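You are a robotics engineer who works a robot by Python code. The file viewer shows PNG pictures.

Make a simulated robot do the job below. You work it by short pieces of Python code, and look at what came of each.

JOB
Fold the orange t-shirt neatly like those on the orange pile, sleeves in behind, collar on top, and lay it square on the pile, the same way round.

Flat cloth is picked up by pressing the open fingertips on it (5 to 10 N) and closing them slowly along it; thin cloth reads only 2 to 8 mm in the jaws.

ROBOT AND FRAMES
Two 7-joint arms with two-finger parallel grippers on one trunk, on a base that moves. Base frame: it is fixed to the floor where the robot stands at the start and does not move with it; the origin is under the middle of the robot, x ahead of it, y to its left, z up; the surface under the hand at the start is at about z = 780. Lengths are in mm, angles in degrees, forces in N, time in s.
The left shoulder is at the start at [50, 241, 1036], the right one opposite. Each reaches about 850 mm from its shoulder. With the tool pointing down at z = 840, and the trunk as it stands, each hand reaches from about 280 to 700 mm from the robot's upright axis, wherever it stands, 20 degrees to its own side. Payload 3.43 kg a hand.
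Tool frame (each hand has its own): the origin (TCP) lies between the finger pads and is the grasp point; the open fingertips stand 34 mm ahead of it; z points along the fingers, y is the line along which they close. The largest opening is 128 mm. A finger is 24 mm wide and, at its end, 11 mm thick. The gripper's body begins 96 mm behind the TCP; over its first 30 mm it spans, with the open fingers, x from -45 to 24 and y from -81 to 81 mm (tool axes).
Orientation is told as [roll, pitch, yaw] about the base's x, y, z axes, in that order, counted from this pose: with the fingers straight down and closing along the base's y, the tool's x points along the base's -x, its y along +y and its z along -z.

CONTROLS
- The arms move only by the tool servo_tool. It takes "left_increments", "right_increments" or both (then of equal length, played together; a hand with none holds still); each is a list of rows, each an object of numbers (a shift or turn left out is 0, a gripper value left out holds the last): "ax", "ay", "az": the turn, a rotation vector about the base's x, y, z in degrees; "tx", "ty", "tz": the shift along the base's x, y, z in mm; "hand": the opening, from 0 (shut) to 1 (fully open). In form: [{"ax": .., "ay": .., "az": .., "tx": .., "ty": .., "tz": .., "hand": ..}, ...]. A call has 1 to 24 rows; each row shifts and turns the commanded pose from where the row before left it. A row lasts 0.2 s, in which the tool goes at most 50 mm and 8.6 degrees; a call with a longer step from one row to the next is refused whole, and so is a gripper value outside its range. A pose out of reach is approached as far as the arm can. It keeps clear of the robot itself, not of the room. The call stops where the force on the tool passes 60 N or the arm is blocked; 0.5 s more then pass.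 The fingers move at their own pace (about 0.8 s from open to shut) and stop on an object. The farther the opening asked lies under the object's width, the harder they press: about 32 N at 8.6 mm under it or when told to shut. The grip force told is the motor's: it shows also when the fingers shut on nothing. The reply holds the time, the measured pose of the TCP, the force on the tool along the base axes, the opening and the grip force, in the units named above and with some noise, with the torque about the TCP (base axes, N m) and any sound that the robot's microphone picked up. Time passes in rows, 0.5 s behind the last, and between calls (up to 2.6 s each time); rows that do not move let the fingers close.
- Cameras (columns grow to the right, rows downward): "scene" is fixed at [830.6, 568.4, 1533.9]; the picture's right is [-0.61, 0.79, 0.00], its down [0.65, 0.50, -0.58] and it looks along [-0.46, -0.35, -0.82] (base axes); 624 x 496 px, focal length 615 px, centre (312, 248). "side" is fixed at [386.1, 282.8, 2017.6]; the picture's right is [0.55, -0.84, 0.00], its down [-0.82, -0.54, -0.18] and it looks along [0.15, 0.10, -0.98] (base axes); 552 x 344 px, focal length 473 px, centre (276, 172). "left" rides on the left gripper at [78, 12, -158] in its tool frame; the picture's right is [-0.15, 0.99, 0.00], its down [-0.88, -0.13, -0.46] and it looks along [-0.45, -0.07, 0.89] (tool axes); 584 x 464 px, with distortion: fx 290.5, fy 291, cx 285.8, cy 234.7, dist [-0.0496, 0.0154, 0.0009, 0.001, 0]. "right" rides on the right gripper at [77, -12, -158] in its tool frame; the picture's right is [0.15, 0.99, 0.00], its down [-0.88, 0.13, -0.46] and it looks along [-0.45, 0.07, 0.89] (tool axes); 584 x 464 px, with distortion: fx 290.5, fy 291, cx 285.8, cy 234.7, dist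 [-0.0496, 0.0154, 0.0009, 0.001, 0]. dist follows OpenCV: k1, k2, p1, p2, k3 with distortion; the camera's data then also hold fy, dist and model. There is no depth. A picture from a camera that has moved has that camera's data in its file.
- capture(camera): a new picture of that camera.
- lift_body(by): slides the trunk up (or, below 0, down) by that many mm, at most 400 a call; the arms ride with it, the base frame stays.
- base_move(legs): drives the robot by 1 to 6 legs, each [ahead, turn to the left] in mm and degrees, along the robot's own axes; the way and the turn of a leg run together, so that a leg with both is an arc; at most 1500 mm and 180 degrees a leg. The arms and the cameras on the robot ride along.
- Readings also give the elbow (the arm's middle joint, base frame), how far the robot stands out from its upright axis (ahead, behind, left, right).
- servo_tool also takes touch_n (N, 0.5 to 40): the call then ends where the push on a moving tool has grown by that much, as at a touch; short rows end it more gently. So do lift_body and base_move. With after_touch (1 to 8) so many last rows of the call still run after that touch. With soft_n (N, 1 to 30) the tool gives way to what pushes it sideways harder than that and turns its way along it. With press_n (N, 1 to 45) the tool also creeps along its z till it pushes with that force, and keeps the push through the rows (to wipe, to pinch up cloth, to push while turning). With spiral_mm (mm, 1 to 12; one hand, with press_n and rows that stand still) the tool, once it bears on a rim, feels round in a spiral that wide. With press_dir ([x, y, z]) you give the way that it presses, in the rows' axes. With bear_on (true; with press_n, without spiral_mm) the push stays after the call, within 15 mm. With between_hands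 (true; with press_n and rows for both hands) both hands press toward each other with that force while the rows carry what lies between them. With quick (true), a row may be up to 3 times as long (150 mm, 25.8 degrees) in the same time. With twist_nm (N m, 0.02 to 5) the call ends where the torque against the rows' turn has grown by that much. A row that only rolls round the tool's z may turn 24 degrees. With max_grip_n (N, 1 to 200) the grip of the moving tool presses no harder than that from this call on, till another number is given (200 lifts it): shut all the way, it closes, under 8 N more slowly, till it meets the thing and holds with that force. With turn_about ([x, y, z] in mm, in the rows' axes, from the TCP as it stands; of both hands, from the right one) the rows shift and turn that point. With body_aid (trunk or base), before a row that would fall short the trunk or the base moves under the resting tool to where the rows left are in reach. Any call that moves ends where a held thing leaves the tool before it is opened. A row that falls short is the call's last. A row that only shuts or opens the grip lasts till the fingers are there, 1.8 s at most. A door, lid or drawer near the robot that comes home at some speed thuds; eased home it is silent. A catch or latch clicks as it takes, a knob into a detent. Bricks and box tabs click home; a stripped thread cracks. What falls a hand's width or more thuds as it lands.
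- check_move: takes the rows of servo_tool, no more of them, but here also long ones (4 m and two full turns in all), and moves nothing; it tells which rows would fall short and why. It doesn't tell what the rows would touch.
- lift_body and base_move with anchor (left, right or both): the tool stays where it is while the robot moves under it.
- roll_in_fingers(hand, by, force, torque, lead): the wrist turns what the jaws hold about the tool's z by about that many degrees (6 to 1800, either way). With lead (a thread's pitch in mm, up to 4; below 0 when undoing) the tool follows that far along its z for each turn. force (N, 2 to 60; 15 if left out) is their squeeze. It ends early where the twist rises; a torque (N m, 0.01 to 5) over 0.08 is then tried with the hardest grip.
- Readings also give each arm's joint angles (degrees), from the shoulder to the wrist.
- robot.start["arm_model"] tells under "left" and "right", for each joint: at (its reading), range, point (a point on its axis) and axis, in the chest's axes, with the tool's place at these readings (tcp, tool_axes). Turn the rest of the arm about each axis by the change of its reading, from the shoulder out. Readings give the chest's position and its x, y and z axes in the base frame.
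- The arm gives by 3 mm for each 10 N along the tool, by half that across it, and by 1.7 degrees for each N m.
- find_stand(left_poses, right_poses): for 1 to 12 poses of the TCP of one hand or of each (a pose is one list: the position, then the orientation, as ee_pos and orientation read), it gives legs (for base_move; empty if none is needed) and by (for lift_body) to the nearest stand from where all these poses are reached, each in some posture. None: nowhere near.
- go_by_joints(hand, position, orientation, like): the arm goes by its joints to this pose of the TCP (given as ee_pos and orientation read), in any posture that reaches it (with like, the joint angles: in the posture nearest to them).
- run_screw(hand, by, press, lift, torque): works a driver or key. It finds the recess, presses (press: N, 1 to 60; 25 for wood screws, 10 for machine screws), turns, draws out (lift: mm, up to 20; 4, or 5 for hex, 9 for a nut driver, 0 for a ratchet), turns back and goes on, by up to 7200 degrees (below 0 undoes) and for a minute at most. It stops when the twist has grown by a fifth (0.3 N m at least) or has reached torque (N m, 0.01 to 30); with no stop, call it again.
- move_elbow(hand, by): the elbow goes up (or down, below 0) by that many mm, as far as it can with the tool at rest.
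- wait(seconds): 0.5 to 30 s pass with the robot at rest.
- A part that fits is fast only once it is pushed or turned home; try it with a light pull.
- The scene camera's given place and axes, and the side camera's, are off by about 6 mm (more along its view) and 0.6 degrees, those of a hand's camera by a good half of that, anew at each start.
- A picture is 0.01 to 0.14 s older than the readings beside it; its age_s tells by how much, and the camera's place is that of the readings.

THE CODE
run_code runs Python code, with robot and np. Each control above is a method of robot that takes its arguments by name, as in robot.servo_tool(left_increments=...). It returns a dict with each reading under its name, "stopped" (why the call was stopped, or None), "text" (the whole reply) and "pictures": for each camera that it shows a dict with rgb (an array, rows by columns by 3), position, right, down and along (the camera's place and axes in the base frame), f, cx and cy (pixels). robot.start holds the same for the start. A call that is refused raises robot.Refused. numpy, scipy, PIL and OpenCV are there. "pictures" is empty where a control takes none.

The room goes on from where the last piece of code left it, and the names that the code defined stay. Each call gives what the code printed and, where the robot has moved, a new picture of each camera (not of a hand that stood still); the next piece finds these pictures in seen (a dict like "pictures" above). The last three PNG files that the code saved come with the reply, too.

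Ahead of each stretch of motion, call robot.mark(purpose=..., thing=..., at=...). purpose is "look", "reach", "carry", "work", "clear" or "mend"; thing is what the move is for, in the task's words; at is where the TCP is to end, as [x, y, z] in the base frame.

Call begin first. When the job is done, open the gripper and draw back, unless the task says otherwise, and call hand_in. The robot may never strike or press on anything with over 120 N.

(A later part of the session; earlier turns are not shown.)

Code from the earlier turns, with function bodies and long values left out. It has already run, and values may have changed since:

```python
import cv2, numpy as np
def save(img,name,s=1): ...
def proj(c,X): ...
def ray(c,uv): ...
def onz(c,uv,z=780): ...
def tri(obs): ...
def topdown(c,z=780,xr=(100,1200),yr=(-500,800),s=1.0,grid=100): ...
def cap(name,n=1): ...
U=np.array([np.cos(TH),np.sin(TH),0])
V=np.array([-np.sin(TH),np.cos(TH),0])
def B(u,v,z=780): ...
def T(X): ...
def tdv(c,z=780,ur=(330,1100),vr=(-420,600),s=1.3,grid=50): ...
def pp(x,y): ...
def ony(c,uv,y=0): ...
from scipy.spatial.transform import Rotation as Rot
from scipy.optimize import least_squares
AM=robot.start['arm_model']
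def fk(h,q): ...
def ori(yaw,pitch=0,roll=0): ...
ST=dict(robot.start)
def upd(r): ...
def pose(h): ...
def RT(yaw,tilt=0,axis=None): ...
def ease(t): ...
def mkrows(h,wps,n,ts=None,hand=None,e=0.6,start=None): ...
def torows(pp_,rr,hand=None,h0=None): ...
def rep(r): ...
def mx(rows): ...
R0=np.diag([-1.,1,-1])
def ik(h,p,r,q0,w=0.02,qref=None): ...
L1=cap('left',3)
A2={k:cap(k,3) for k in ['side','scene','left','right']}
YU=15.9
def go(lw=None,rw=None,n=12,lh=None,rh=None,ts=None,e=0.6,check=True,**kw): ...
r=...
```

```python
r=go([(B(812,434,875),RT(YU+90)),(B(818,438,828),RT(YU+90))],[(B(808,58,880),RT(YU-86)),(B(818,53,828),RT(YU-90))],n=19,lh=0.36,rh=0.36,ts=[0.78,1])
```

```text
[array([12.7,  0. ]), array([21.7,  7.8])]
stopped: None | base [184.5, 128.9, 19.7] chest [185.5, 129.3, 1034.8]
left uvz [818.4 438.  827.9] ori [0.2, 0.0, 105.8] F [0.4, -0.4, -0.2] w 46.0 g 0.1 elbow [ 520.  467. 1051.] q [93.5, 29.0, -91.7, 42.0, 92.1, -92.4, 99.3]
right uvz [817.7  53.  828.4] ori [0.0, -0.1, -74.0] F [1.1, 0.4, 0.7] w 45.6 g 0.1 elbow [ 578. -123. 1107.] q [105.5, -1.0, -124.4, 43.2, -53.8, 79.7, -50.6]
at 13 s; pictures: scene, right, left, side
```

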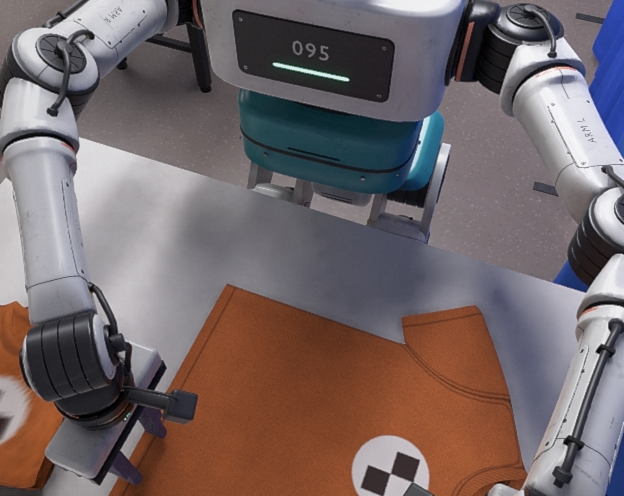

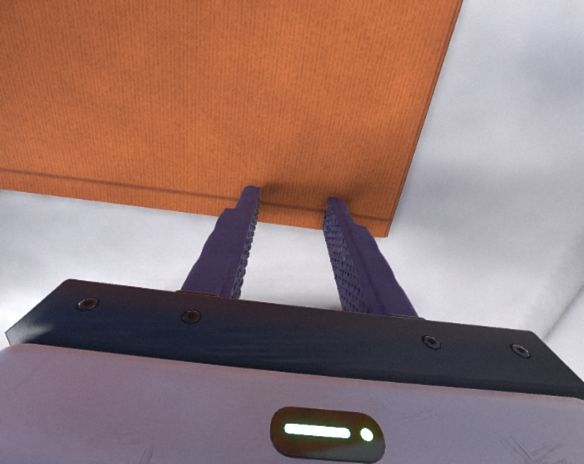

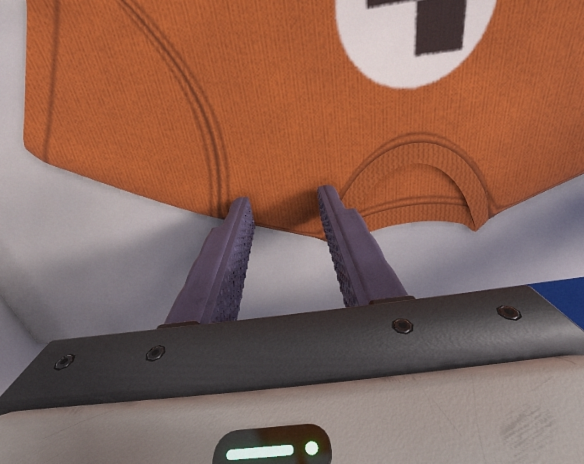

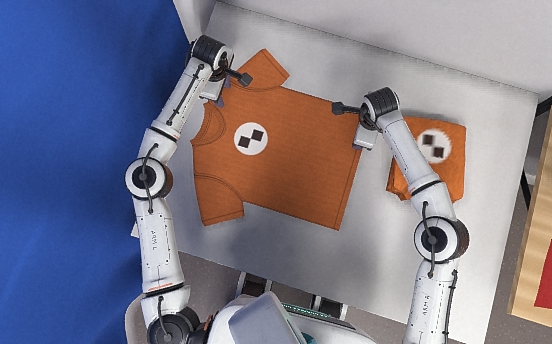

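```python
A3={k:cap(k,3) for k in ['left','right']}
save(A3['left']['rgb'][100:270,200:540],'a.png',4)
save(A3['right']['rgb'][140:270,160:440],'b.png',5)
def tips(h,c,z=None):
    p,r=pose(h); Rm=r.as_matrix()@R0; w=ST[h+'_grip_width']/2
    out=[]
    for s in(1,-1):
        q=np.array([[12,s*w,34],[12,s*(w+11),34],[-12,s*(w+11),34],[-12,s*w,34]])@Rm.T+p
        if z is not None: q[:,2]=z
        out.append(q)
    return out
def tdm(c,h,z,ur,vr,s=3,grid=25):
    im=tdv(c,z,ur,vr,s,grid)
    for hh in ([h] if isinstance(h,str) else h):
        for q in tips(hh,c):
            t=np.array([T(x) for x in q]); cv2.polylines(im,[np.c_[(vr[1]-t[:,1])*s,(ur[1]-t[:,0])*s].round().astype(np.int32)],True,(0,255,255),1)
    return im
save(np.hstack([tdm(A3['left'],'left',783,(650,1000),(300,500)),tdm(A3['right'],'right',783,(650,1000),(0,200))]),'c.png')
for h in('left','right'): print(h,[proj(A3[h],q)[0].round(1).tolist() for q in tips(h,A3[h])])
```

```text
left [[[316.5, 188.9], [332.4, 186.7], [334.9, 218.3], [319.8, 220.3]], [[251.1, 198.1], [235.8, 200.3], [243.0, 230.6], [257.6, 228.6]]]
right [[[320.6, 199.4], [336.0, 201.6], [328.7, 231.9], [314.1, 229.9]], [[255.6, 190.2], [239.6, 188.0], [237.1, 219.6], [252.2, 221.6]]]
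at 13 s; pictures: a.png, b.png, c.png
```

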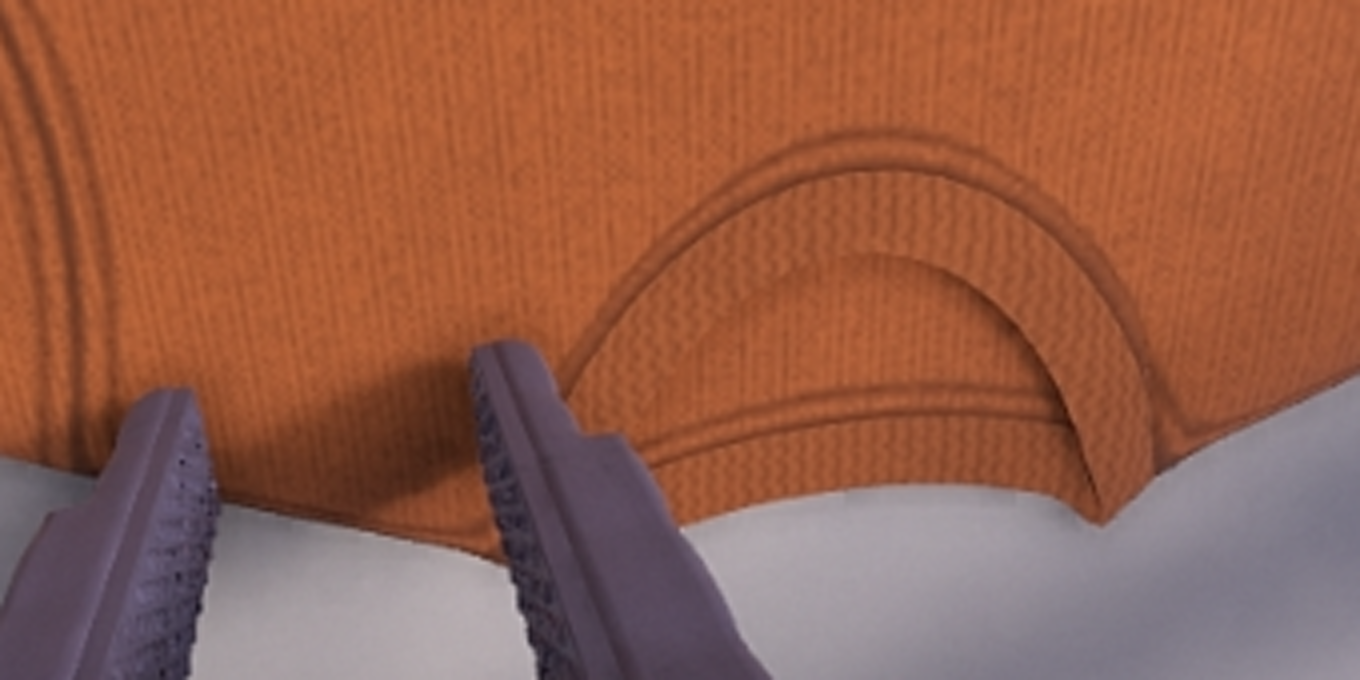

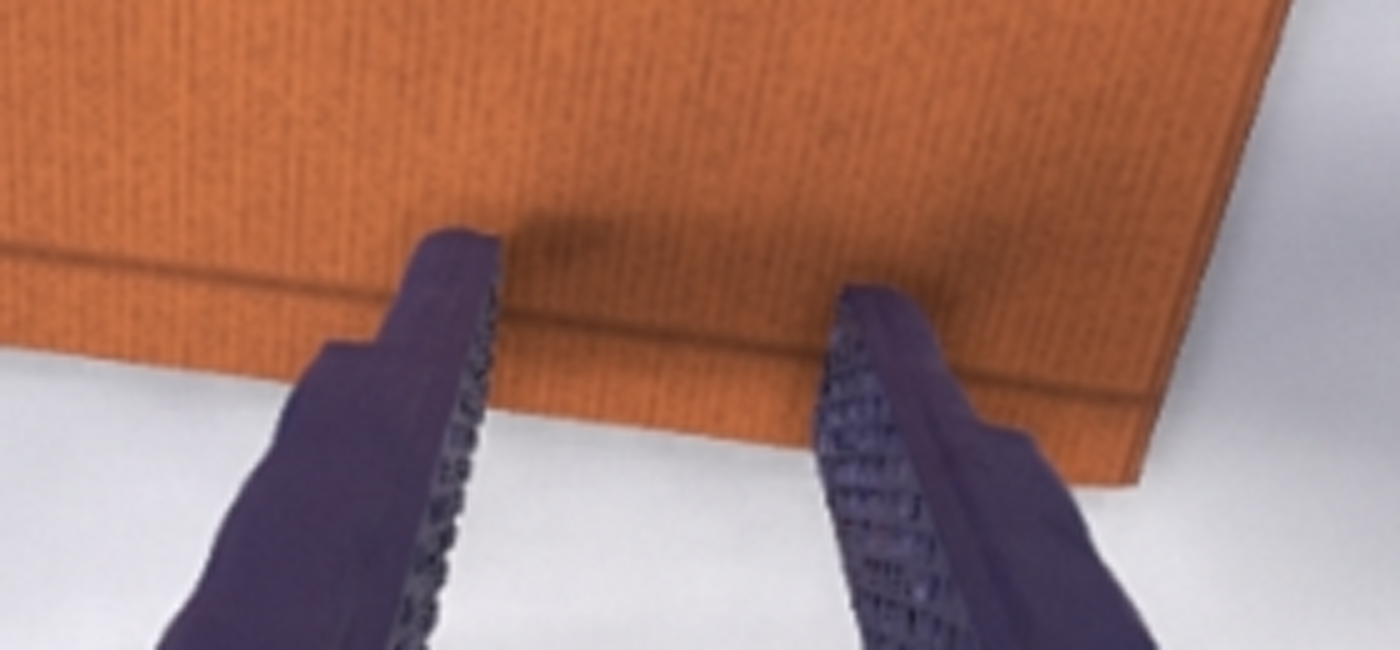

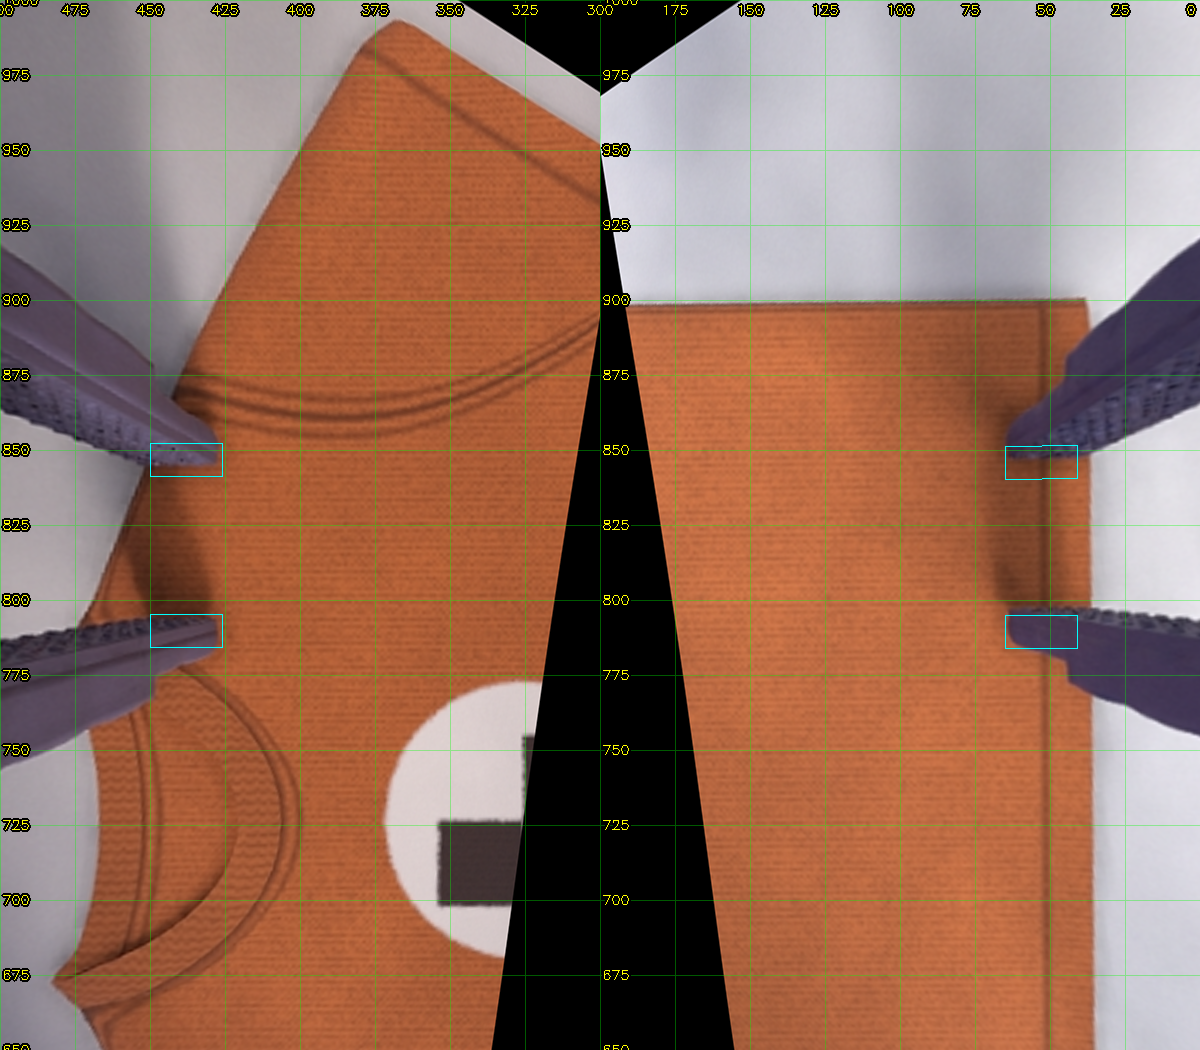

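```python
still=[{} for _ in range(9)]
still=[dict(tx=0.0) for _ in range(9)]
r=robot.servo_tool(left_increments=still,right_increments=still,press_n=8); rep(r)
ok=all(ST[h+'_wrist_force'][2]>4 or ST[h+'_wrist_force'][2]<-4 for h in('left','right'))
print(r['text'][:400])
if ok:
    cl=[dict(hand=float(x)) for x in np.linspace(0.36,0,11)[1:]]+[dict(hand=0.0)]*3
    r=robot.servo_tool(left_increments=cl,right_increments=cl,press_n=8); rep(r)
```

```text
stopped: None | base [184.5, 128.9, 19.7] chest [184.5, 128.9, 1034.9]
left uvz [818.2 437.8 815.8] ori [0.0, 0.0, 105.8] F [0.9, 0.0, 7.6] w 46.0 g 0.0 elbow [ 520.  468. 1045.] q [92.1, 29.1, -91.4, 42.2, 91.6, -91.1, 99.4]
right uvz [818.   53.  816.5] ori [0.2, 0.0, -74.0] F [0.7, 0.5, 8.8] w 45.6 g 0.1 elbow [ 580. -122. 1100.] q [104.2, -1.0, -124.6, 43.2, -54.4, 78.5, -50.5]
clock: 15.5
left_ee_pos: [667.0, 645.2, 815.8]
left_orientation: [0.0, 0.0, 105.8]
left_wrist_force: [0.9, 0.0, 7.6]
left_mean force: [0.28, -0.07, 3.97]
left_torque: [0.13, 0.13, -0.02]
left_grip_width: 46.0
left_grasp_force: 0.0
left_joint angles: [92.1, 29.1, -91.4, 42.2, 91.6, -91.1, 99.4]
left_elbow: [372.0, 593.0, 1045.0]
right_ee_pos: [772.2, 275.1, 816.5]
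right_orientation: [0.2, 0.0, -74.
stopped: None | base [184.5, 128.9, 19.7] chest [184.5, 128.7, 1034.9]
left uvz [818.3 437.5 815.8] ori [-0.1, 0.3, 105.6] F [-0.9, -1.2, 8.0] w 4.2 g 32.4 elbow [ 519.  469. 1044.] q [91.9, 29.3, -90.9, 42.4, 91.5, -91.1, 99.2]
right uvz [817.7  53.  816.6] ori [0.4, 0.1, -74.0] F [0.1, 1.0, 8.2] w 5.7 g 5.7 elbow [ 580. -125. 1101.] q [104.4, -0.7, -124.4, 43.9, -54.7, 78.1, -50.1]
at 25 s; pictures: scene, right, left, side
```

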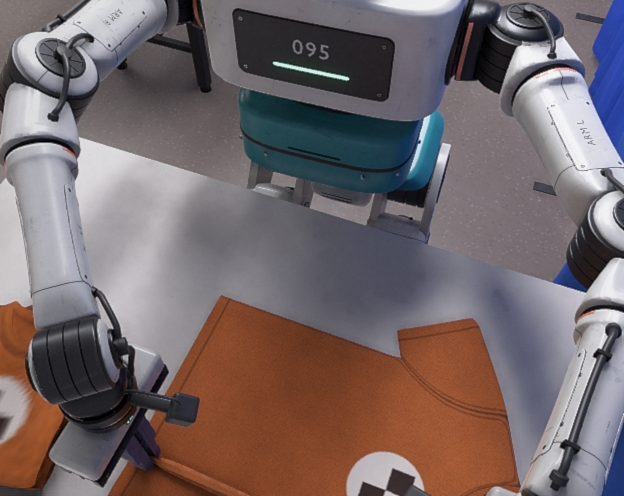

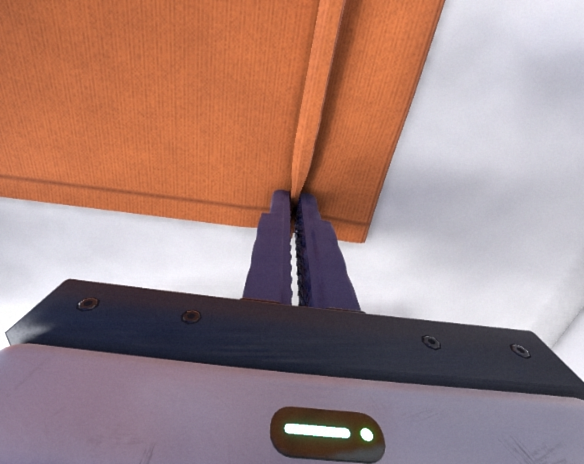

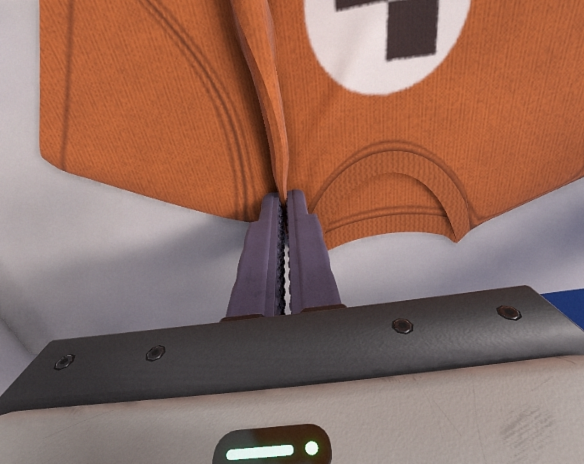

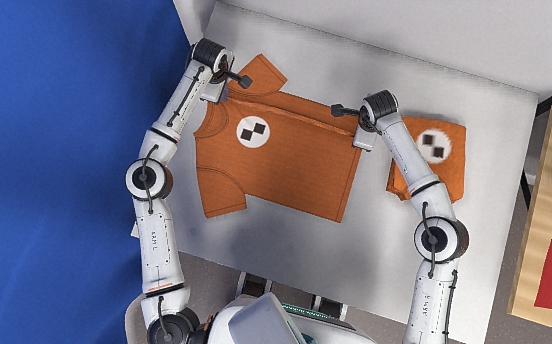

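```python
def tip(u,v,z,r):
    zax=r.as_matrix()@R0[:,2]
    return (B(u,v,z)-34*zax,r)
def RL(t): return RT(YU+90,t,-V)
def RR(t): return RT(YU-90,t,-V)
robot.mark(purpose='work',thing='orange t-shirt: lift it by the fold line',at=tip(895,386,1135,RL(45))[0].tolist())
lw=[tip(816,436,830,RL(4)),tip(845,415,1000,RL(27)),tip(895,387,1135,RL(45))]
rw=[tip(816,51,830,RR(4)),tip(845,29,1000,RR(27)),tip(895,1,1135,RR(45))]
lr=mkrows('left',lw,24,[0.2,0.62,1],0.0); rr=mkrows('right',rw,24,[0.2,0.62,1],0.0)
print(mx(lr),robot.check_move(left_increments=lr,right_increments=rr)['text'])
r=robot.servo_tool(left_increments=lr[:7],right_increments=rr[:7]); rep(r)
if r['stopped'] is None and all(ST[h+'_grasp_force']>20 and ST[h+'_grip_width']>2 for h in('left','right')):
    r=robot.servo_tool(left_increments=lr[7:],right_increments=rr[7:]); rep(r)
```

```text
(np.float64(23.729728084220124), np.float64(2.9615162037037077)) every row is in reach
stopped: None | base [184.5, 128.9, 19.7] chest [185.6, 129.5, 1034.8]
left uvz [813.6 435.5 872.2] ori [-6.0, 0.0, 106.5] F [-0.9, -0.3, -1.5] w 4.2 g 32.3 elbow [ 498.  500. 1066.] q [96.7, 36.2, -88.2, 56.1, 89.5, -92.0, 106.9]
right uvz [813.6  50.  872.1] ori [5.6, -0.1, -74.0] F [0.2, 0.0, -1.1] w 4.9 g 3.7 elbow [ 568. -148. 1147.] q [113.2, 3.5, -123.3, 55.1, -56.6, 76.2, -44.5]
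at 27 s; pictures: scene, right, left, side
```

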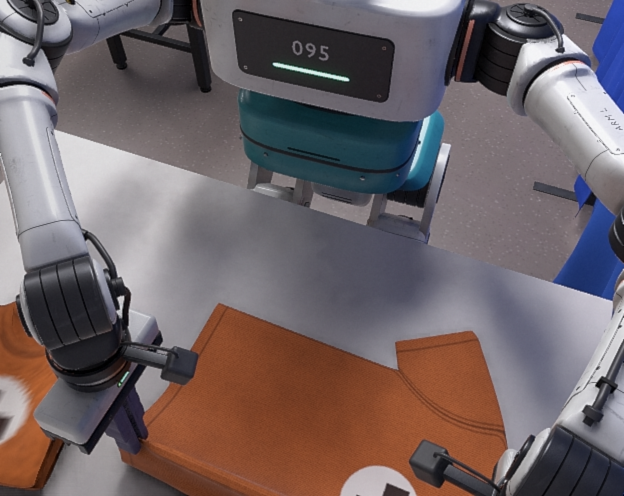

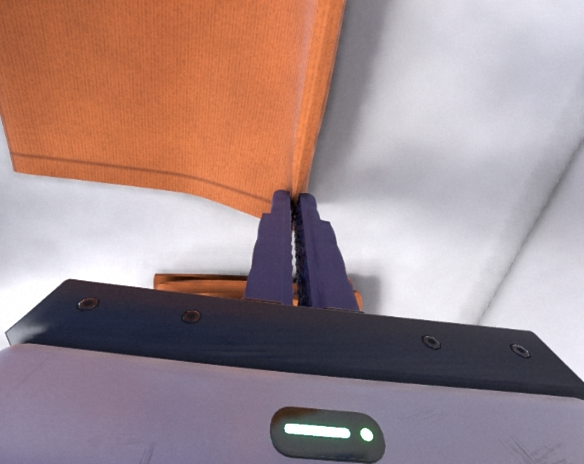

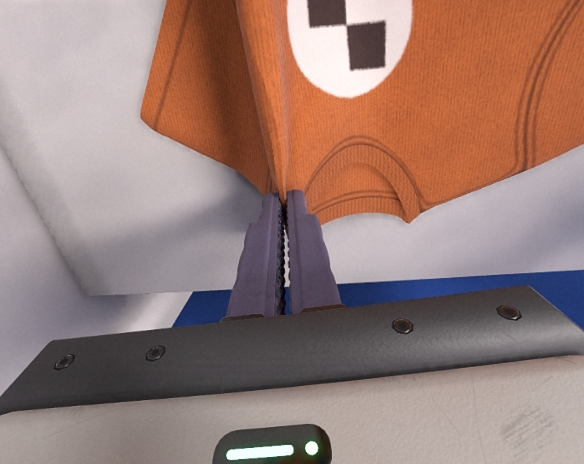

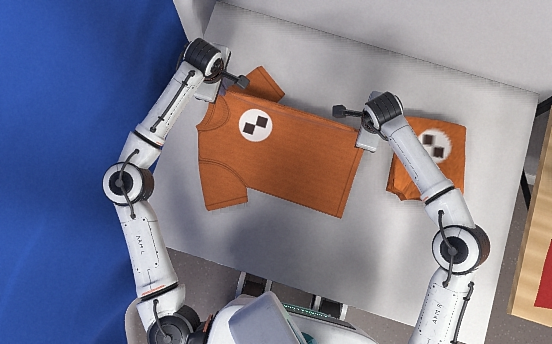

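```python
r=robot.servo_tool(right_increments=[dict(hand=0.0)],max_grip_n=30); rep(r); print(r['text'][-900:])
```

```text
stopped: None | base [184.5, 128.9, 19.7] chest [185.6, 129.4, 1034.8]
left uvz [813.6 435.1 872.2] ori [-6.0, 0.0, 106.4] F [-0.9, -0.3, -1.3] w 4.2 g 32.7 elbow [ 498.  500. 1066.] q [96.7, 36.1, -88.3, 56.0, 89.5, -92.0, 106.9]
right uvz [813.6  49.9 871.6] ori [5.5, -0.1, -74.0] F [-0.1, -0.3, -0.9] w 4.9 g 3.5 elbow [ 568. -148. 1146.] q [113.1, 3.5, -123.3, 55.0, -56.6, 76.2, -44.6]
06.4]
left_wrist_force: [-0.9, -0.3, -1.3]
left_mean force: [-0.92, -0.3, -1.35]
left_torque: [-0.09, -0.11, 0.02]
left_grip_width: 4.2
left_grasp_force: 32.7
left_joint angles: [96.7, 36.1, -88.3, 56.0, 89.5, -92.0, 106.9]
left_elbow: [342.0, 617.0, 1066.0]
right_ee_pos: [768.8, 270.9, 871.6]
right_orientation: [5.5, -0.1, -74.0]
right_wrist_force: [-0.1, -0.3, -0.9]
right_mean force: [-0.17, -0.25, -0.96]
right_torque: [0.19, 0.15, -0.1]
right_grip_width: 4.9
right_grasp_force: 3.5
right_joint angles: [113.1, 3.5, -123.3, 55.0, -56.6, 76.2, -44.6]
right_elbow: [587.0, 13.0, 1146.0]
right joints allow a turn about the tool's z of: [220.0, -130.0]
trunk travel left (down, up): [-207.0, 194.0]
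robot x, y, heading: [184.5, 128.9, 19.7]
stands out: [680.0, 280.0, 470.0, 320.0]
chest position: [185.6, 129.4, 1034.8]
chest axes: [[0.9427, 0.3335, 0.0], [-0.3335, 0.9427, 0.0], [0.0, 0.0, 1.0]]
at 28 s; pictures: scene, side
```

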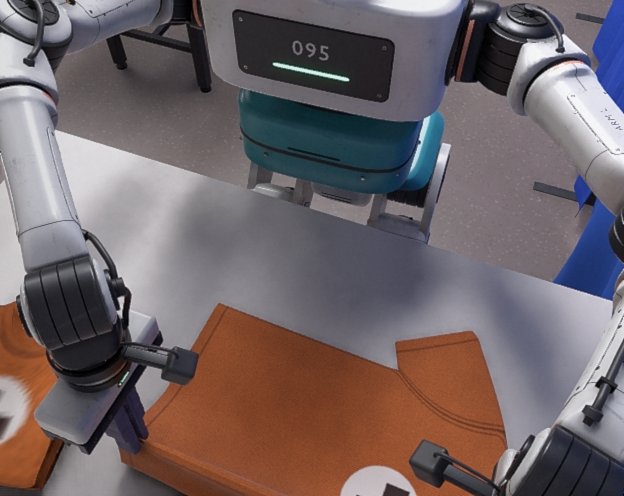

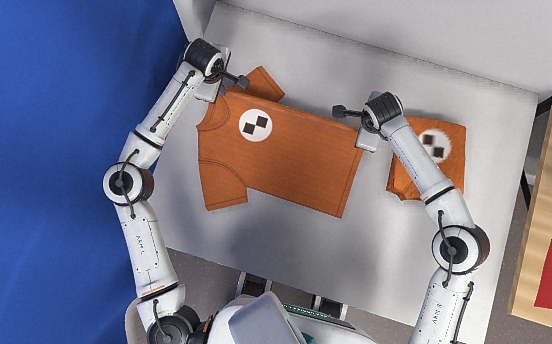

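```python
prev=cap('right',3)
r=robot.servo_tool(right_increments=[dict(hand=0.0)],max_grip_n=200); rep(r)
now=cap('right',3)
save(np.hstack([prev['rgb'][120:260,200:380],now['rgb'][120:260,200:380]]),'a.png',4)
```

```text
stopped: None | base [184.5, 128.9, 19.7] chest [185.6, 129.4, 1034.8]
left uvz [813.6 435.1 872.1] ori [-6.0, 0.0, 106.4] F [-0.8, -0.3, -1.4] w 4.2 g 32.2 elbow [ 498.  500. 1066.] q [96.7, 36.1, -88.3, 56.0, 89.5, -92.0, 106.9]
right uvz [813.6  50.  871.6] ori [5.5, -0.1, -74.0] F [-0.1, -0.2, -1.0] w 4.9 g 3.5 elbow [ 568. -148. 1146.] q [113.1, 3.5, -123.3, 55.0, -56.6, 76.2, -44.6]
at 28 s; pictures: scene, side, a.png
```

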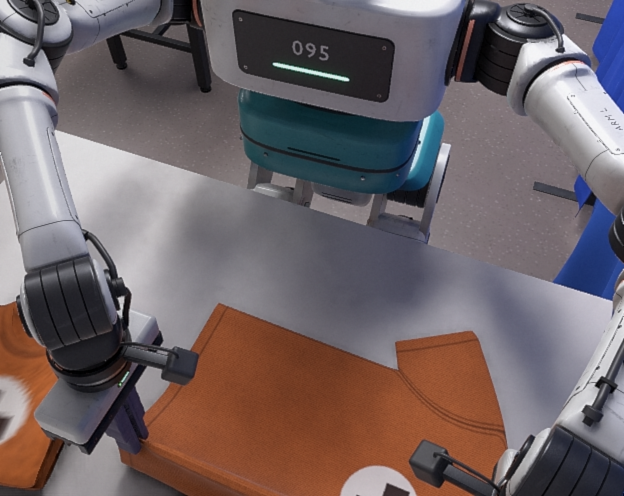

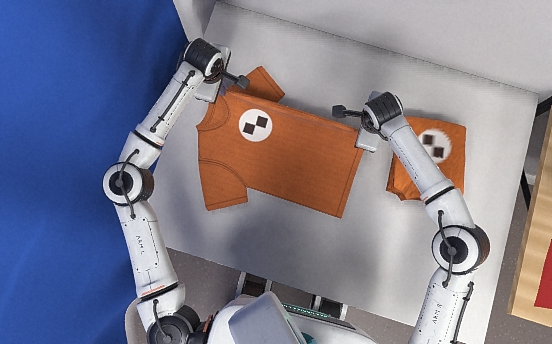

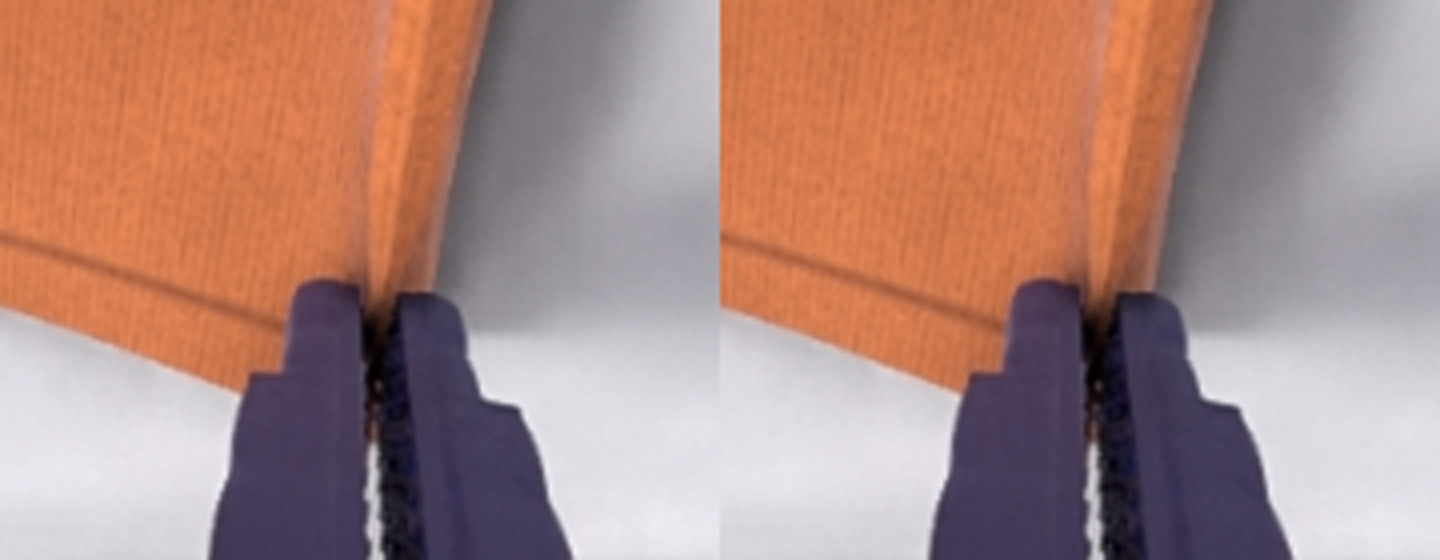

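```python
lw=[tip(845,414,1000,RL(27)),tip(895,385.5,1135,RL(45))]
rw=[tip(845,30,1000,RR(27)),tip(895,1.5,1135,RR(45))]
r=go(lw,rw,n=20,ts=[0.52,1])
```

```text
[array([19.2,  2.6]), array([19.2,  2.7])]
stopped: None | base [184.5, 128.9, 19.7] chest [185.6, 129.5, 1034.7]
left uvz [ 871.3  385.3 1158.9] ori [-45.0, -0.4, 105.9] F [-1.7, -0.7, -1.8] w 3.8 g 32.1 elbow [ 475.  489. 1161.] q [117.4, 33.9, -80.1, 61.5, 79.4, -82.0, 114.0]
right uvz [ 870.8    1.3 1158.4] ori [45.5, 0.2, -74.0] F [-1.9, -0.3, -0.9] w 3.4 g 32.2 elbow [ 484. -197. 1266.] q [140.9, 11.6, -123.2, 64.0, -71.3, 66.0, -40.6]
at 33 s; pictures: scene, right, left, side
```

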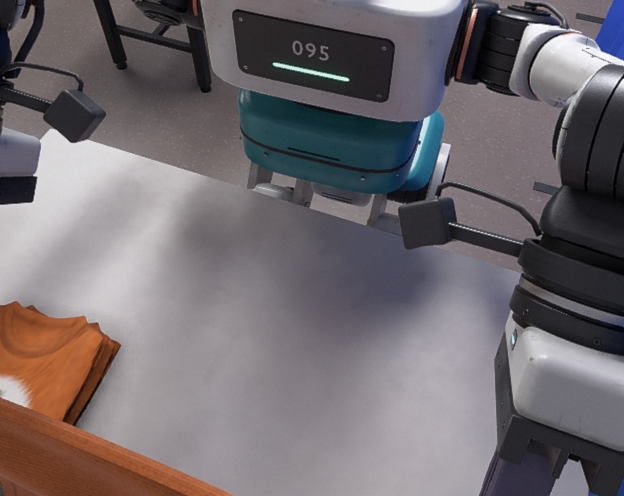

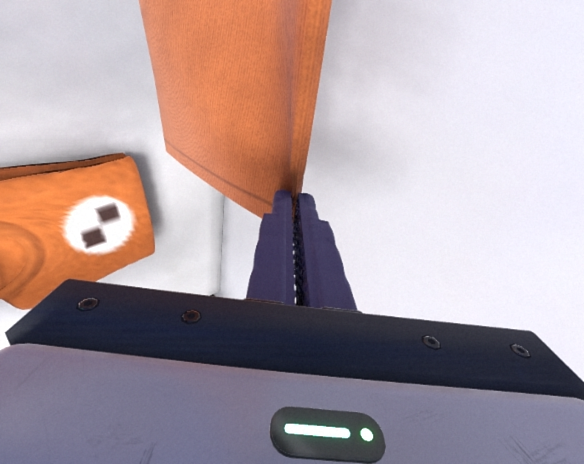

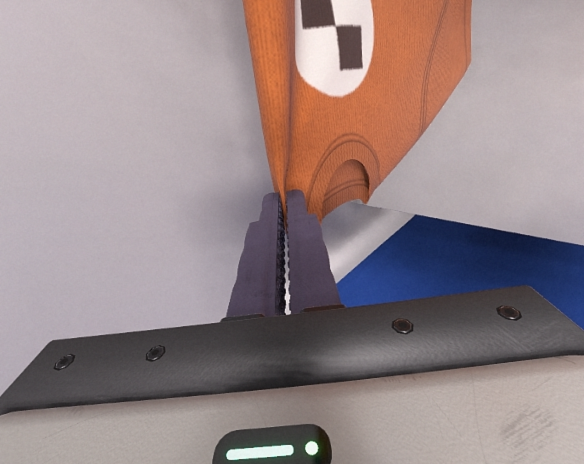

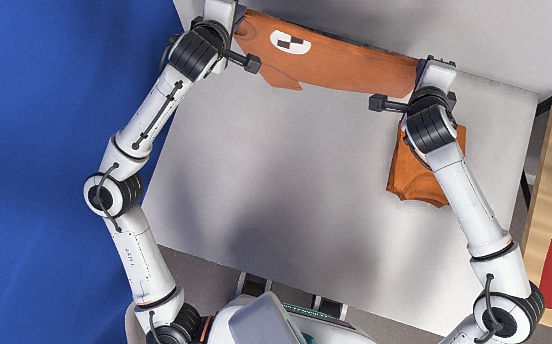

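```python
A4={k:cap(k,3) for k in ['side','left','right']}
save(A4['side']['rgb'][0:130,200:470],'a.png',5)
print('sleeve tip',T(onz(A4['side'],(270,86),803)),'cuff low',T(onz(A4['side'],(303,90),858)))
print('hem corner',T(onz(A4['right'],(167,151),897)))
def chest_tf():
    return np.array(ST['chest position']),np.array(ST['chest axes']).T
def sim(h,rows,q=None,c=None):
    c0,Rc=c if c else chest_tf(); p,r=pose(h); q=np.array(ST[h+'_joint angles'] if q is None else q,float); out=[]
    for row in rows:
        p=p+np.array([row.get(k,0) for k in('tx','ty','tz')]); r=Rot.from_rotvec(np.radians([row.get(k,0) for k in('ax','ay','az')]))*r
        q,e=ik(h,Rc.T@(p-c0),Rot.from_matrix(Rc.T)*r,q,w=0.05)
        out.append((q,e,T(Rc@fk(h,q)[2][3]+c0)))
    return out
lw=[tip(870,386,1095,RL(42)),tip(540,386,792,RL(0))]
lr=mkrows('left',lw,24,[0.12,1])
for q,e,el in sim('left',lr)[::3]+sim('left',lr)[-1:]: print(q.round(),round(e,1),el.round())
```

```text
sleeve tip [883.22334031 319.09644068 803.        ] cuff low [878.60136602 227.73206218 858.        ]
hem corner [919.21040454 -13.40401003 897.        ]
[117.  35. -80.  63.  79. -82. 115.] 0.0 [ 473.  493. 1159.]
[115.  39. -81.  71.  80. -83. 119.] 0.0 [ 464.  512. 1145.]
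[113.  44. -81.  80.  83. -87. 122.] 0.0 [ 453.  530. 1132.]
[111.  49. -82.  89.  86. -90. 127.] 0.0 [ 439.  550. 1115.]
[108.  55. -84.  99.  90. -93. 131.] 0.0 [ 419.  569. 1097.]
[105.  60. -86. 109.  93. -94. 136.] 0.0 [ 397.  587. 1080.]
[102.  66. -88. 119.  95. -94. 139.] 0.0 [ 373.  601. 1064.]
[ 98.  70. -91. 126.  95. -93. 142.] 0.0 [ 353.  610. 1053.]
[ 97.  72. -92. 129.  95. -92. 143.] 0.0 [ 343.  613. 1048.]
at 33 s; pictures: a.png
```

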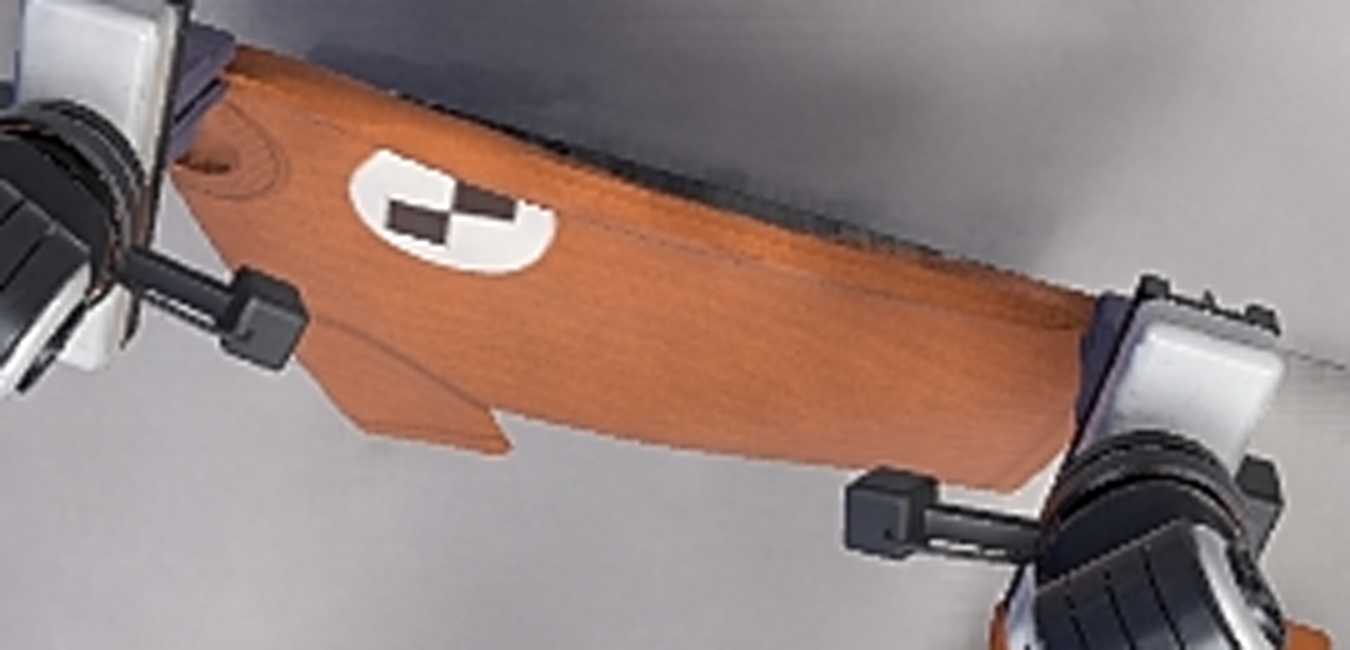

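```python
def ik_el(h,p,r,q0,elz,c=None):
    c0,Rc=c if c else chest_tf(); rng=np.array(AM[h]['range']); Rt=Rc.T@r.as_matrix()@R0; pl=Rc.T@(p-c0)
    def f(q):
        t,Rm,pts=fk(h,q); return np.r_[t-pl,200*Rot.from_matrix(Rm@Rt.T).as_rotvec(),0.3*(pts[3][2]+c0[2]-elz)]
    s=least_squares(f,np.clip(q0,rng[:,0]+1,rng[:,1]-1),bounds=(rng[:,0],rng[:,1])); return s.x,np.linalg.norm(s.fun)
for by in (70,100,120):
    q,e=ik_el('left',*pose('left'),np.array(ST['left_joint angles']),1161+by)
    print(by,q.round(),round(e,1))
    o=sim('left',lr,q)
    for q,e,el in o[6::6]+o[-1:]: print('   ',q.round(),round(e,1),el.round())
rw=[tip(870,1,1095,RR(42)),tip(540,1,792,RR(0))]
o=sim('right',mkrows('right',rw,24,[0.12,1]))
for q,e,el in o[6::6]+o[-1:]: print('R   ',q.round(),round(e,1),el.round())
```

```text
70 [ 138.   31. -121.   62.  110.  -64.  113.] 0.0
    [ 140.   39. -125.   80.  109.  -66.  120.] 0.0 [ 408.  509. 1220.]
    [ 142.   48. -131.   99.  109.  -70.  127.] 0.0 [ 381.  545. 1200.]
    [ 143.   57. -138.  119.  107.  -73.  135.] 0.0 [ 354.  578. 1168.]
    [ 142.   63. -144.  129.  104.  -73.  140.] 0.0 [ 339.  594. 1145.]
100 [ 145.   25. -140.   62.  127.  -56.  108.] 0.0
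    [ 150.   31. -145.   80.  125.  -55.  114.] 0.0 [ 390.  475. 1262.]
    [ 152.   40. -147.   99.  121.  -60.  122.] 0.0 [ 368.  514. 1244.]
    [ 149.   52. -147.  119.  112.  -67.  133.] 0.0 [ 350.  563. 1195.]
    [ 144.   61. -147.  129.  105.  -71.  139.] 0.0 [ 339.  589. 1155.]
120 [ 148.   22. -147.   62.  135.  -53.  105.] 2.9
    [ 151.   30. -147.   80.  128.  -54.  113.] 0.0 [ 389.  470. 1266.]
    [ 152.   40. -147.   99.  121.  -60.  122.] 0.0 [ 368.  514. 1244.]
    [ 149.   52. -147.  119.  112.  -67.  133.] 0.0 [ 350.  563. 1195.]
    [ 144.   61. -147.  129.  105.  -71.  139.] 0.0 [ 339.  589. 1155.]
R    [ 142.   16. -124.   80.  -69.   66.  -32.] 0.0 [ 478. -223. 1266.]
R    [ 141.   21. -125.   99.  -64.   66.  -23.] 0.0 [ 478. -247. 1258.]
R    [ 138.   22. -127.  117.  -61.   60.  -12.] 0.0 [ 490. -255. 1244.]
R    [ 134.   21. -129.  127.  -62.   54.   -4.] 0.0 [ 504. -244. 1233.]
at 33 s; pictures: none, as the robot has not moved
```

```python
def stand(u,v,hd,z=1035):
    return B(u,v,z),Rot.from_euler('z',YU+hd,degrees=True).as_matrix()
def best_el(h,w,c,q0=None):
    c0,Rc=c; rng=np.array(AM[h]['range']); Rt=Rc.T@w[1].as_matrix()@R0; pl=Rc.T@(w[0]-c0)
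    def f(q):
        t,Rm,pts=fk(h,q); return np.r_[t-pl,200*Rot.from_matrix(Rm@Rt.T).as_rotvec(),0.02*(T(Rc@pts[3]+c0)[1]-300)]
    q0=np.array(q0 if q0 is not None else [140,50,-135,110,105,-70,100.])
    s=least_squares(f,q0,bounds=(rng[:,0]+4,rng[:,1]-4)); return s.x.round(),np.linalg.norm(s.fun[:6]).round(1),T(Rc@fk(h,s.x)[2][3]+c0).round()
for z in (1035,1130,1220):
    c=stand(213,73,3.8,z); print('trunk',z)
    for nm,w in {'op1 0':tip(540,386,790,RL(0)),'op1 -20':tip(540,386,790,RL(-20)),'op1 -30':tip(540,386,790,RL(-30)),'op2':tip(545,320,790,RL(0)),'op2 -10':tip(545,320,790,RL(-10)),'sleeve':tip(835,320,782,RL(0))}.items():
        print('  ',nm,*best_el('left',w,c))
c=stand(123,67,3.8)
for nm,w in {'op1':tip(435,290,790,RL(0)),'op2':tip(440,225,790,RL(0)),'op2 15':tip(440,225,790,RL(15))}.items(): print('V',nm,*best_el('left',w,c))
```

```text
trunk 1035
   op1 0 [ 141.   62. -143.  128.  103.  -73.  140.] 0.1 [ 339.  593. 1144.]
   op1 -20 [ 131.   47. -143.  108.  124.  -80.  125.] 0.1 [ 410.  545. 1169.]
   op1 -30 [ 125.   40. -143.   97.  132.  -87.  119.] 0.1 [ 444.  520. 1162.]
   op2 [ 140.   45. -143.  129.  111.  -61.  149.] 0.2 [ 391.  537. 1200.]
   op2 -10 [ 136.   39. -143.  119.  123.  -66.  138.] 0.1 [ 417.  516. 1202.]
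   sleeve [ 107.    8. -143.   39.  141.  -76.  102.] 0.1 [ 544.  369. 1109.]
trunk 1130
   op1 0 [ 122.   61. -143.  127.   88.  -62.  145.] 0.1 [ 373.  592. 1202.]
   op1 -20 [ 117.   45. -143.  106.  116.  -69.  127.] 0.1 [ 443.  542. 1217.]
   op1 -30 [ 111.   38. -143.   94.  126.  -77.  119.] 0.1 [ 474.  515. 1207.]
   op2 [ 122.   44. -143.  127.   91.  -54.  158.] 0.2 [ 438.  537. 1238.]
   op2 -10 [ 120.   39. -143.  117.  109.  -57.  144.] 0.1 [ 459.  515. 1241.]
   sleeve [  96.    7. -143.   35.  139.  -68.  101.] 0.1 [ 553.  364. 1148.]
trunk 1220
   op1 0 [ 105.   56. -143.  120.   76.  -51.  151.] 0.1 [ 412.  578. 1253.]
   op1 -20 [ 102.   41. -143.   98.  112.  -60.  126.] 0.1 [ 473.  527. 1256.]
   op1 -30 [  98.   34. -143.   85.  124.  -69.  117.] 0.1 [ 499.  498. 1240.]
   op2 [ 105.   41. -143.  120.   77.  -47.  166.] 0.1 [ 472.  526. 1267.]
   op2 -10 [ 105.   36. -143.  110.   99.  -49.  148.] 0.1 [ 490.  504. 1271.]
   sleeve [ 74.  -0. -91.   6.  89. -74.  93.] 0.2 [ 546.  314. 1135.]
V op1 [ 142.   40. -143.  133.  112.  -57.  154.] 0.2 [ 308.  511. 1218.]
V op2 [ 145.   20. -143.  129.  125.  -44.  155.] 0.1 [ 335.  416. 1267.]
V op2 15 [ 151.   19. -143.  138.  112.  -38.  168.] 24.2 [ 310.  411. 1286.]
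at 33 s; pictures: none, as the robot has not moved
```

```python
def chk(lws,rws,c_new=None):
    "check key poses as if the robot stood at c_new"
    c0,Rc=chest_tf(); a={}
    for h,ws in(('left',lws),('right',rws)):
        p,r=pose(h); ps=[p]; rs=[r]
        for w in ws:
            if c_new is not None:
                M=Rc@c_new[1].T; cn=c_new[0].copy(); cn[2]=c0[2]
                w=(c0+M@(w[0]-cn),Rot.from_matrix(M)*w[1])
            ps.append(w[0]); rs.append(w[1])
        a[h+'_increments']=torows(np.array(ps),Rot.concatenate(rs))
    return robot.check_move(**a)['text']
def RL3(t=0,lean=0): return Rot.from_rotvec(-V*np.radians(lean))*RT(YU,t,U)      # t>0: fingers point to +v; lean>0: fingers point to +u
def RR3(t=0,lean=0): return Rot.from_rotvec(-V*np.radians(lean))*RT(YU-180,t,U)
def RR3b(t=0,lean=0): return Rot.from_rotvec(-V*np.radians(lean))*RT(YU,t,U)
for (us,vs,hd,xN,vh) in [(123,67,3.8,415,-110),(123,67,3.8,415,-85)]:
  for R3 in (RR3,RR3b):
    c=stand(us,vs,hd)
    lws=[tip(770,vh+403,1120,RL(35)),tip(xN+20,vh+403,790,RL(-10)),tip(xN+20,vh+403,860,RL(-10)),tip(xN+320,vh+325,782,RL(0)),tip(xN+175,vh+325,900,RL(0)),tip(xN+30,vh+325,795,RL(0)),tip(xN+30,vh+200,880,RL3()),tip(xN+18,vh+25,782,RL3()),tip(xN+18,vh+200,960,RL3(15)),tip(xN+18,vh+400,795,RL3(30)),tip(xN+18,vh+400,782,RL3())]
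    rws=[tip(770,vh+18,1120,RR(35)),tip(xN+20,vh+18,790,RR(-10)),tip(xN+20,vh+18,860,RR(-10)),tip(xN+230,vh+18,782,RR(0)),tip(xN+175,vh+18,830,RR(0)),tip(xN+120,vh+18,795,RR(15)),tip(xN+158,vh+18,880,R3()),tip(xN+158,vh+25,782,R3()),tip(xN+158,vh+200,960,R3(15)),tip(xN+158,vh+400,795,R3(30)),tip(xN+158,vh+400,782,R3())]
    print(vh,R3.__name__,chk(lws,rws,c))
```

```text
-110 RR3 left hand would fall short: row 8 (row 8: the arm would meet the robot's body; short by 4.0 mm and 0.0 degrees; another posture of the arm reaches the last pose; with body_aid the robot looks for a place from which the rows are in reach)
right hand would fall short: row 11 (row 11: the arm would meet the robot's body; short by 8.0 mm and 13.0 degrees; no clear posture reaches the last pose from here; it does with the tool turned by [14.0, 4.0, 0.0] degrees about the base axes; with body_aid the robot looks for a place from which the rows are in reach)
-110 RR3b left hand would fall short: row 8 (row 8: the arm would meet the robot's body; short by 4.0 mm and 0.0 degrees; another posture of the arm reaches the last pose; with body_aid the robot looks for a place from which the rows are in reach)
right hand would fall short: row 11 (row 11: the arm would meet the robot's body; short by 7.0 mm and 11.0 degrees; no clear posture reaches the last pose from here; it does with the tool turned by [14.0, 4.0, 0.0] degrees about the base axes; with body_aid the robot looks for a place from which the rows are in reach)
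-85 RR3 right hand would fall short: row 11 (row 11: the arm would meet the robot's body; short by 12.0 mm and 18.0 degrees; no clear posture reaches the last pose from here; it does with the tool turned by [29.0, 8.0, 0.0] degrees about the base axes; with body_aid the robot looks for a place from which the rows are in reach)
-85 RR3b right hand would fall short: row 11 (row 11: the arm would meet the robot's body; short by 11.0 mm and 16.0 degrees; no clear posture reaches the last pose from here; it does with the tool turned by [29.0, 8.0, 0.0] degrees about the base axes; with body_aid the robot looks for a place from which the rows are in reach)
at 33 s; pictures: scene, side
```

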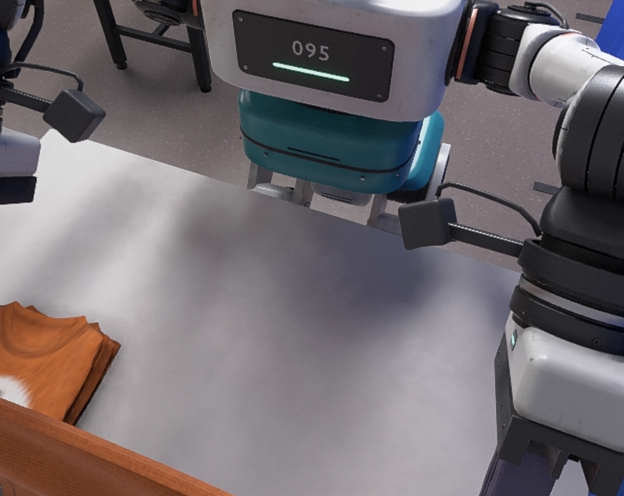

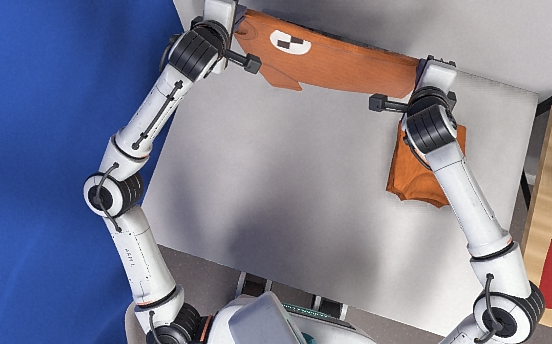

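```python
robot.mark(purpose='work',thing='orange t-shirt: lay it face down with one side folded in',at=tip(432,308,790,RL(-12))[0].tolist())
r=robot.move_elbow(hand='left',by=85); rep(r)
r=robot.base_move(legs=[[-108,-6.5]]); rep(r)
print(T([*ST['robot x, y, heading'][:2],0]),ST['robot x, y, heading'][2]-15.9)
def tippos(h):
    p,r=pose(h); return T(p+34*(r.as_matrix()@R0[:,2]))
print(tippos('left'),tippos('right'),np.linalg.norm(tippos('left')-tippos('right')))
```

```text
stopped: None | base [184.5, 128.9, 19.7] chest [185.6, 129.5, 1035.2]
left uvz [ 871.2  385.9 1158.7] ori [-45.0, -0.3, 105.9] F [-0.8, -0.2, -1.4] w 3.8 g 31.7 elbow [ 423.  461. 1248.] q [142.0, 27.8, -131.8, 61.6, 119.1, -59.6, 110.2]
right uvz [ 870.8    1.4 1158.6] ori [45.4, 0.2, -74.0] F [-1.9, 1.4, -0.7] w 3.4 g 32.2 elbow [ 484. -197. 1266.] q [140.9, 11.6, -123.2, 64.0, -71.3, 66.0, -40.6]
stopped: None | base [78.8, 96.0, 13.3] chest [81.4, 98.7, 1035.1]
left uvz [ 793.4  309.5 1158.7] ori [-45.0, -0.3, 99.5] F [0.3, 0.0, -2.0] w 3.8 g 32.0 elbow [ 357.  434. 1248.] q [141.9, 27.9, -131.7, 61.5, 119.0, -59.6, 110.3]
right uvz [ 750.5  -72.8 1158.9] ori [45.1, 0.1, -80.8] F [-0.8, 1.1, -0.6] w 3.4 g 32.1 elbow [ 345. -224. 1266.] q [140.7, 11.2, -123.1, 63.1, -71.0, 66.6, -40.9]
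[102.08530019  70.73917928   0.        ] -2.5999999999999996
[ 817.3439609  306.9154381 1134.658699 ] [ 774.39636581  -75.5516758  1134.90040315] 384.87094923133486
at 37 s; pictures: scene, right, left, side
```

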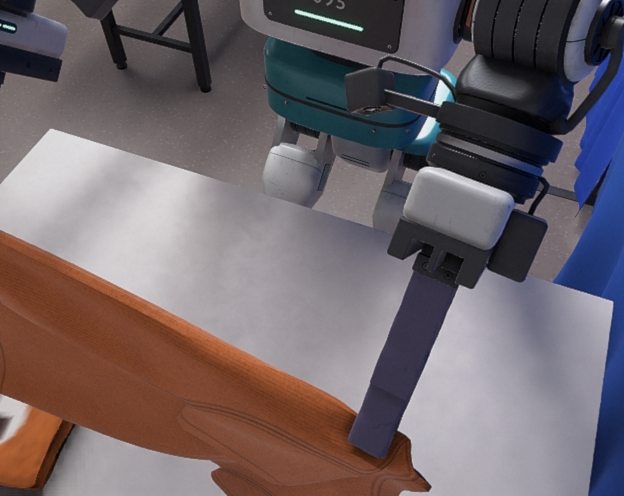

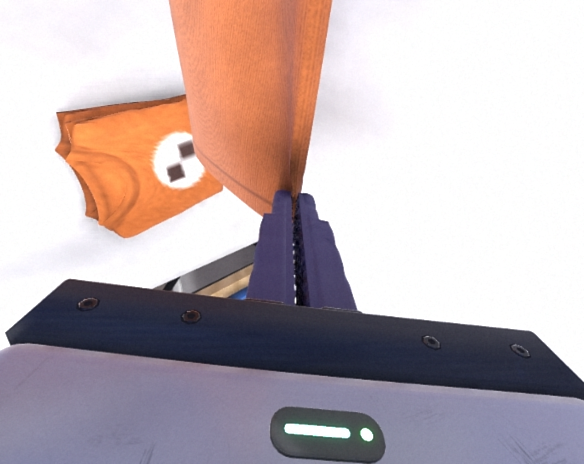

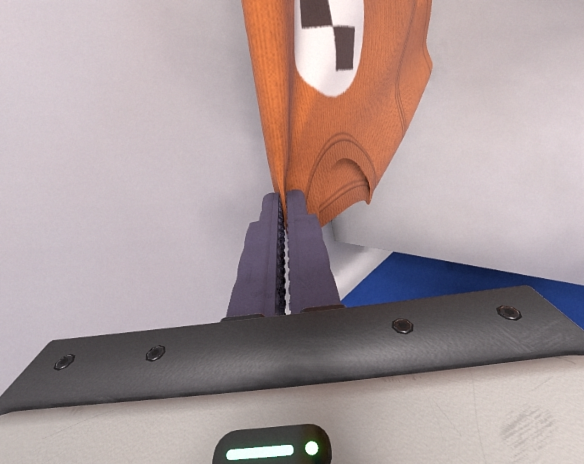

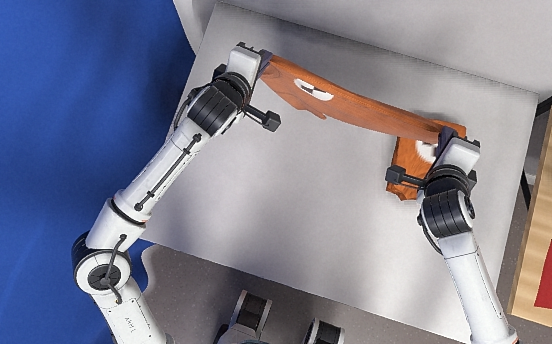

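```python
A5={k:cap(k,2) for k in ['side','scene','left','right']}
save(A5['scene']['rgb'][220:496,0:470],'a.png',3)
save(A5['side']['rgb'][30:170,230:480],'b.png',5)
save(np.hstack([A5['left']['rgb'][0:260,200:480],A5['right']['rgb'][0:260,100:380]]),'c.png',2.5)
```

```text
at 39 s; pictures: a.png, b.png, c.png
```

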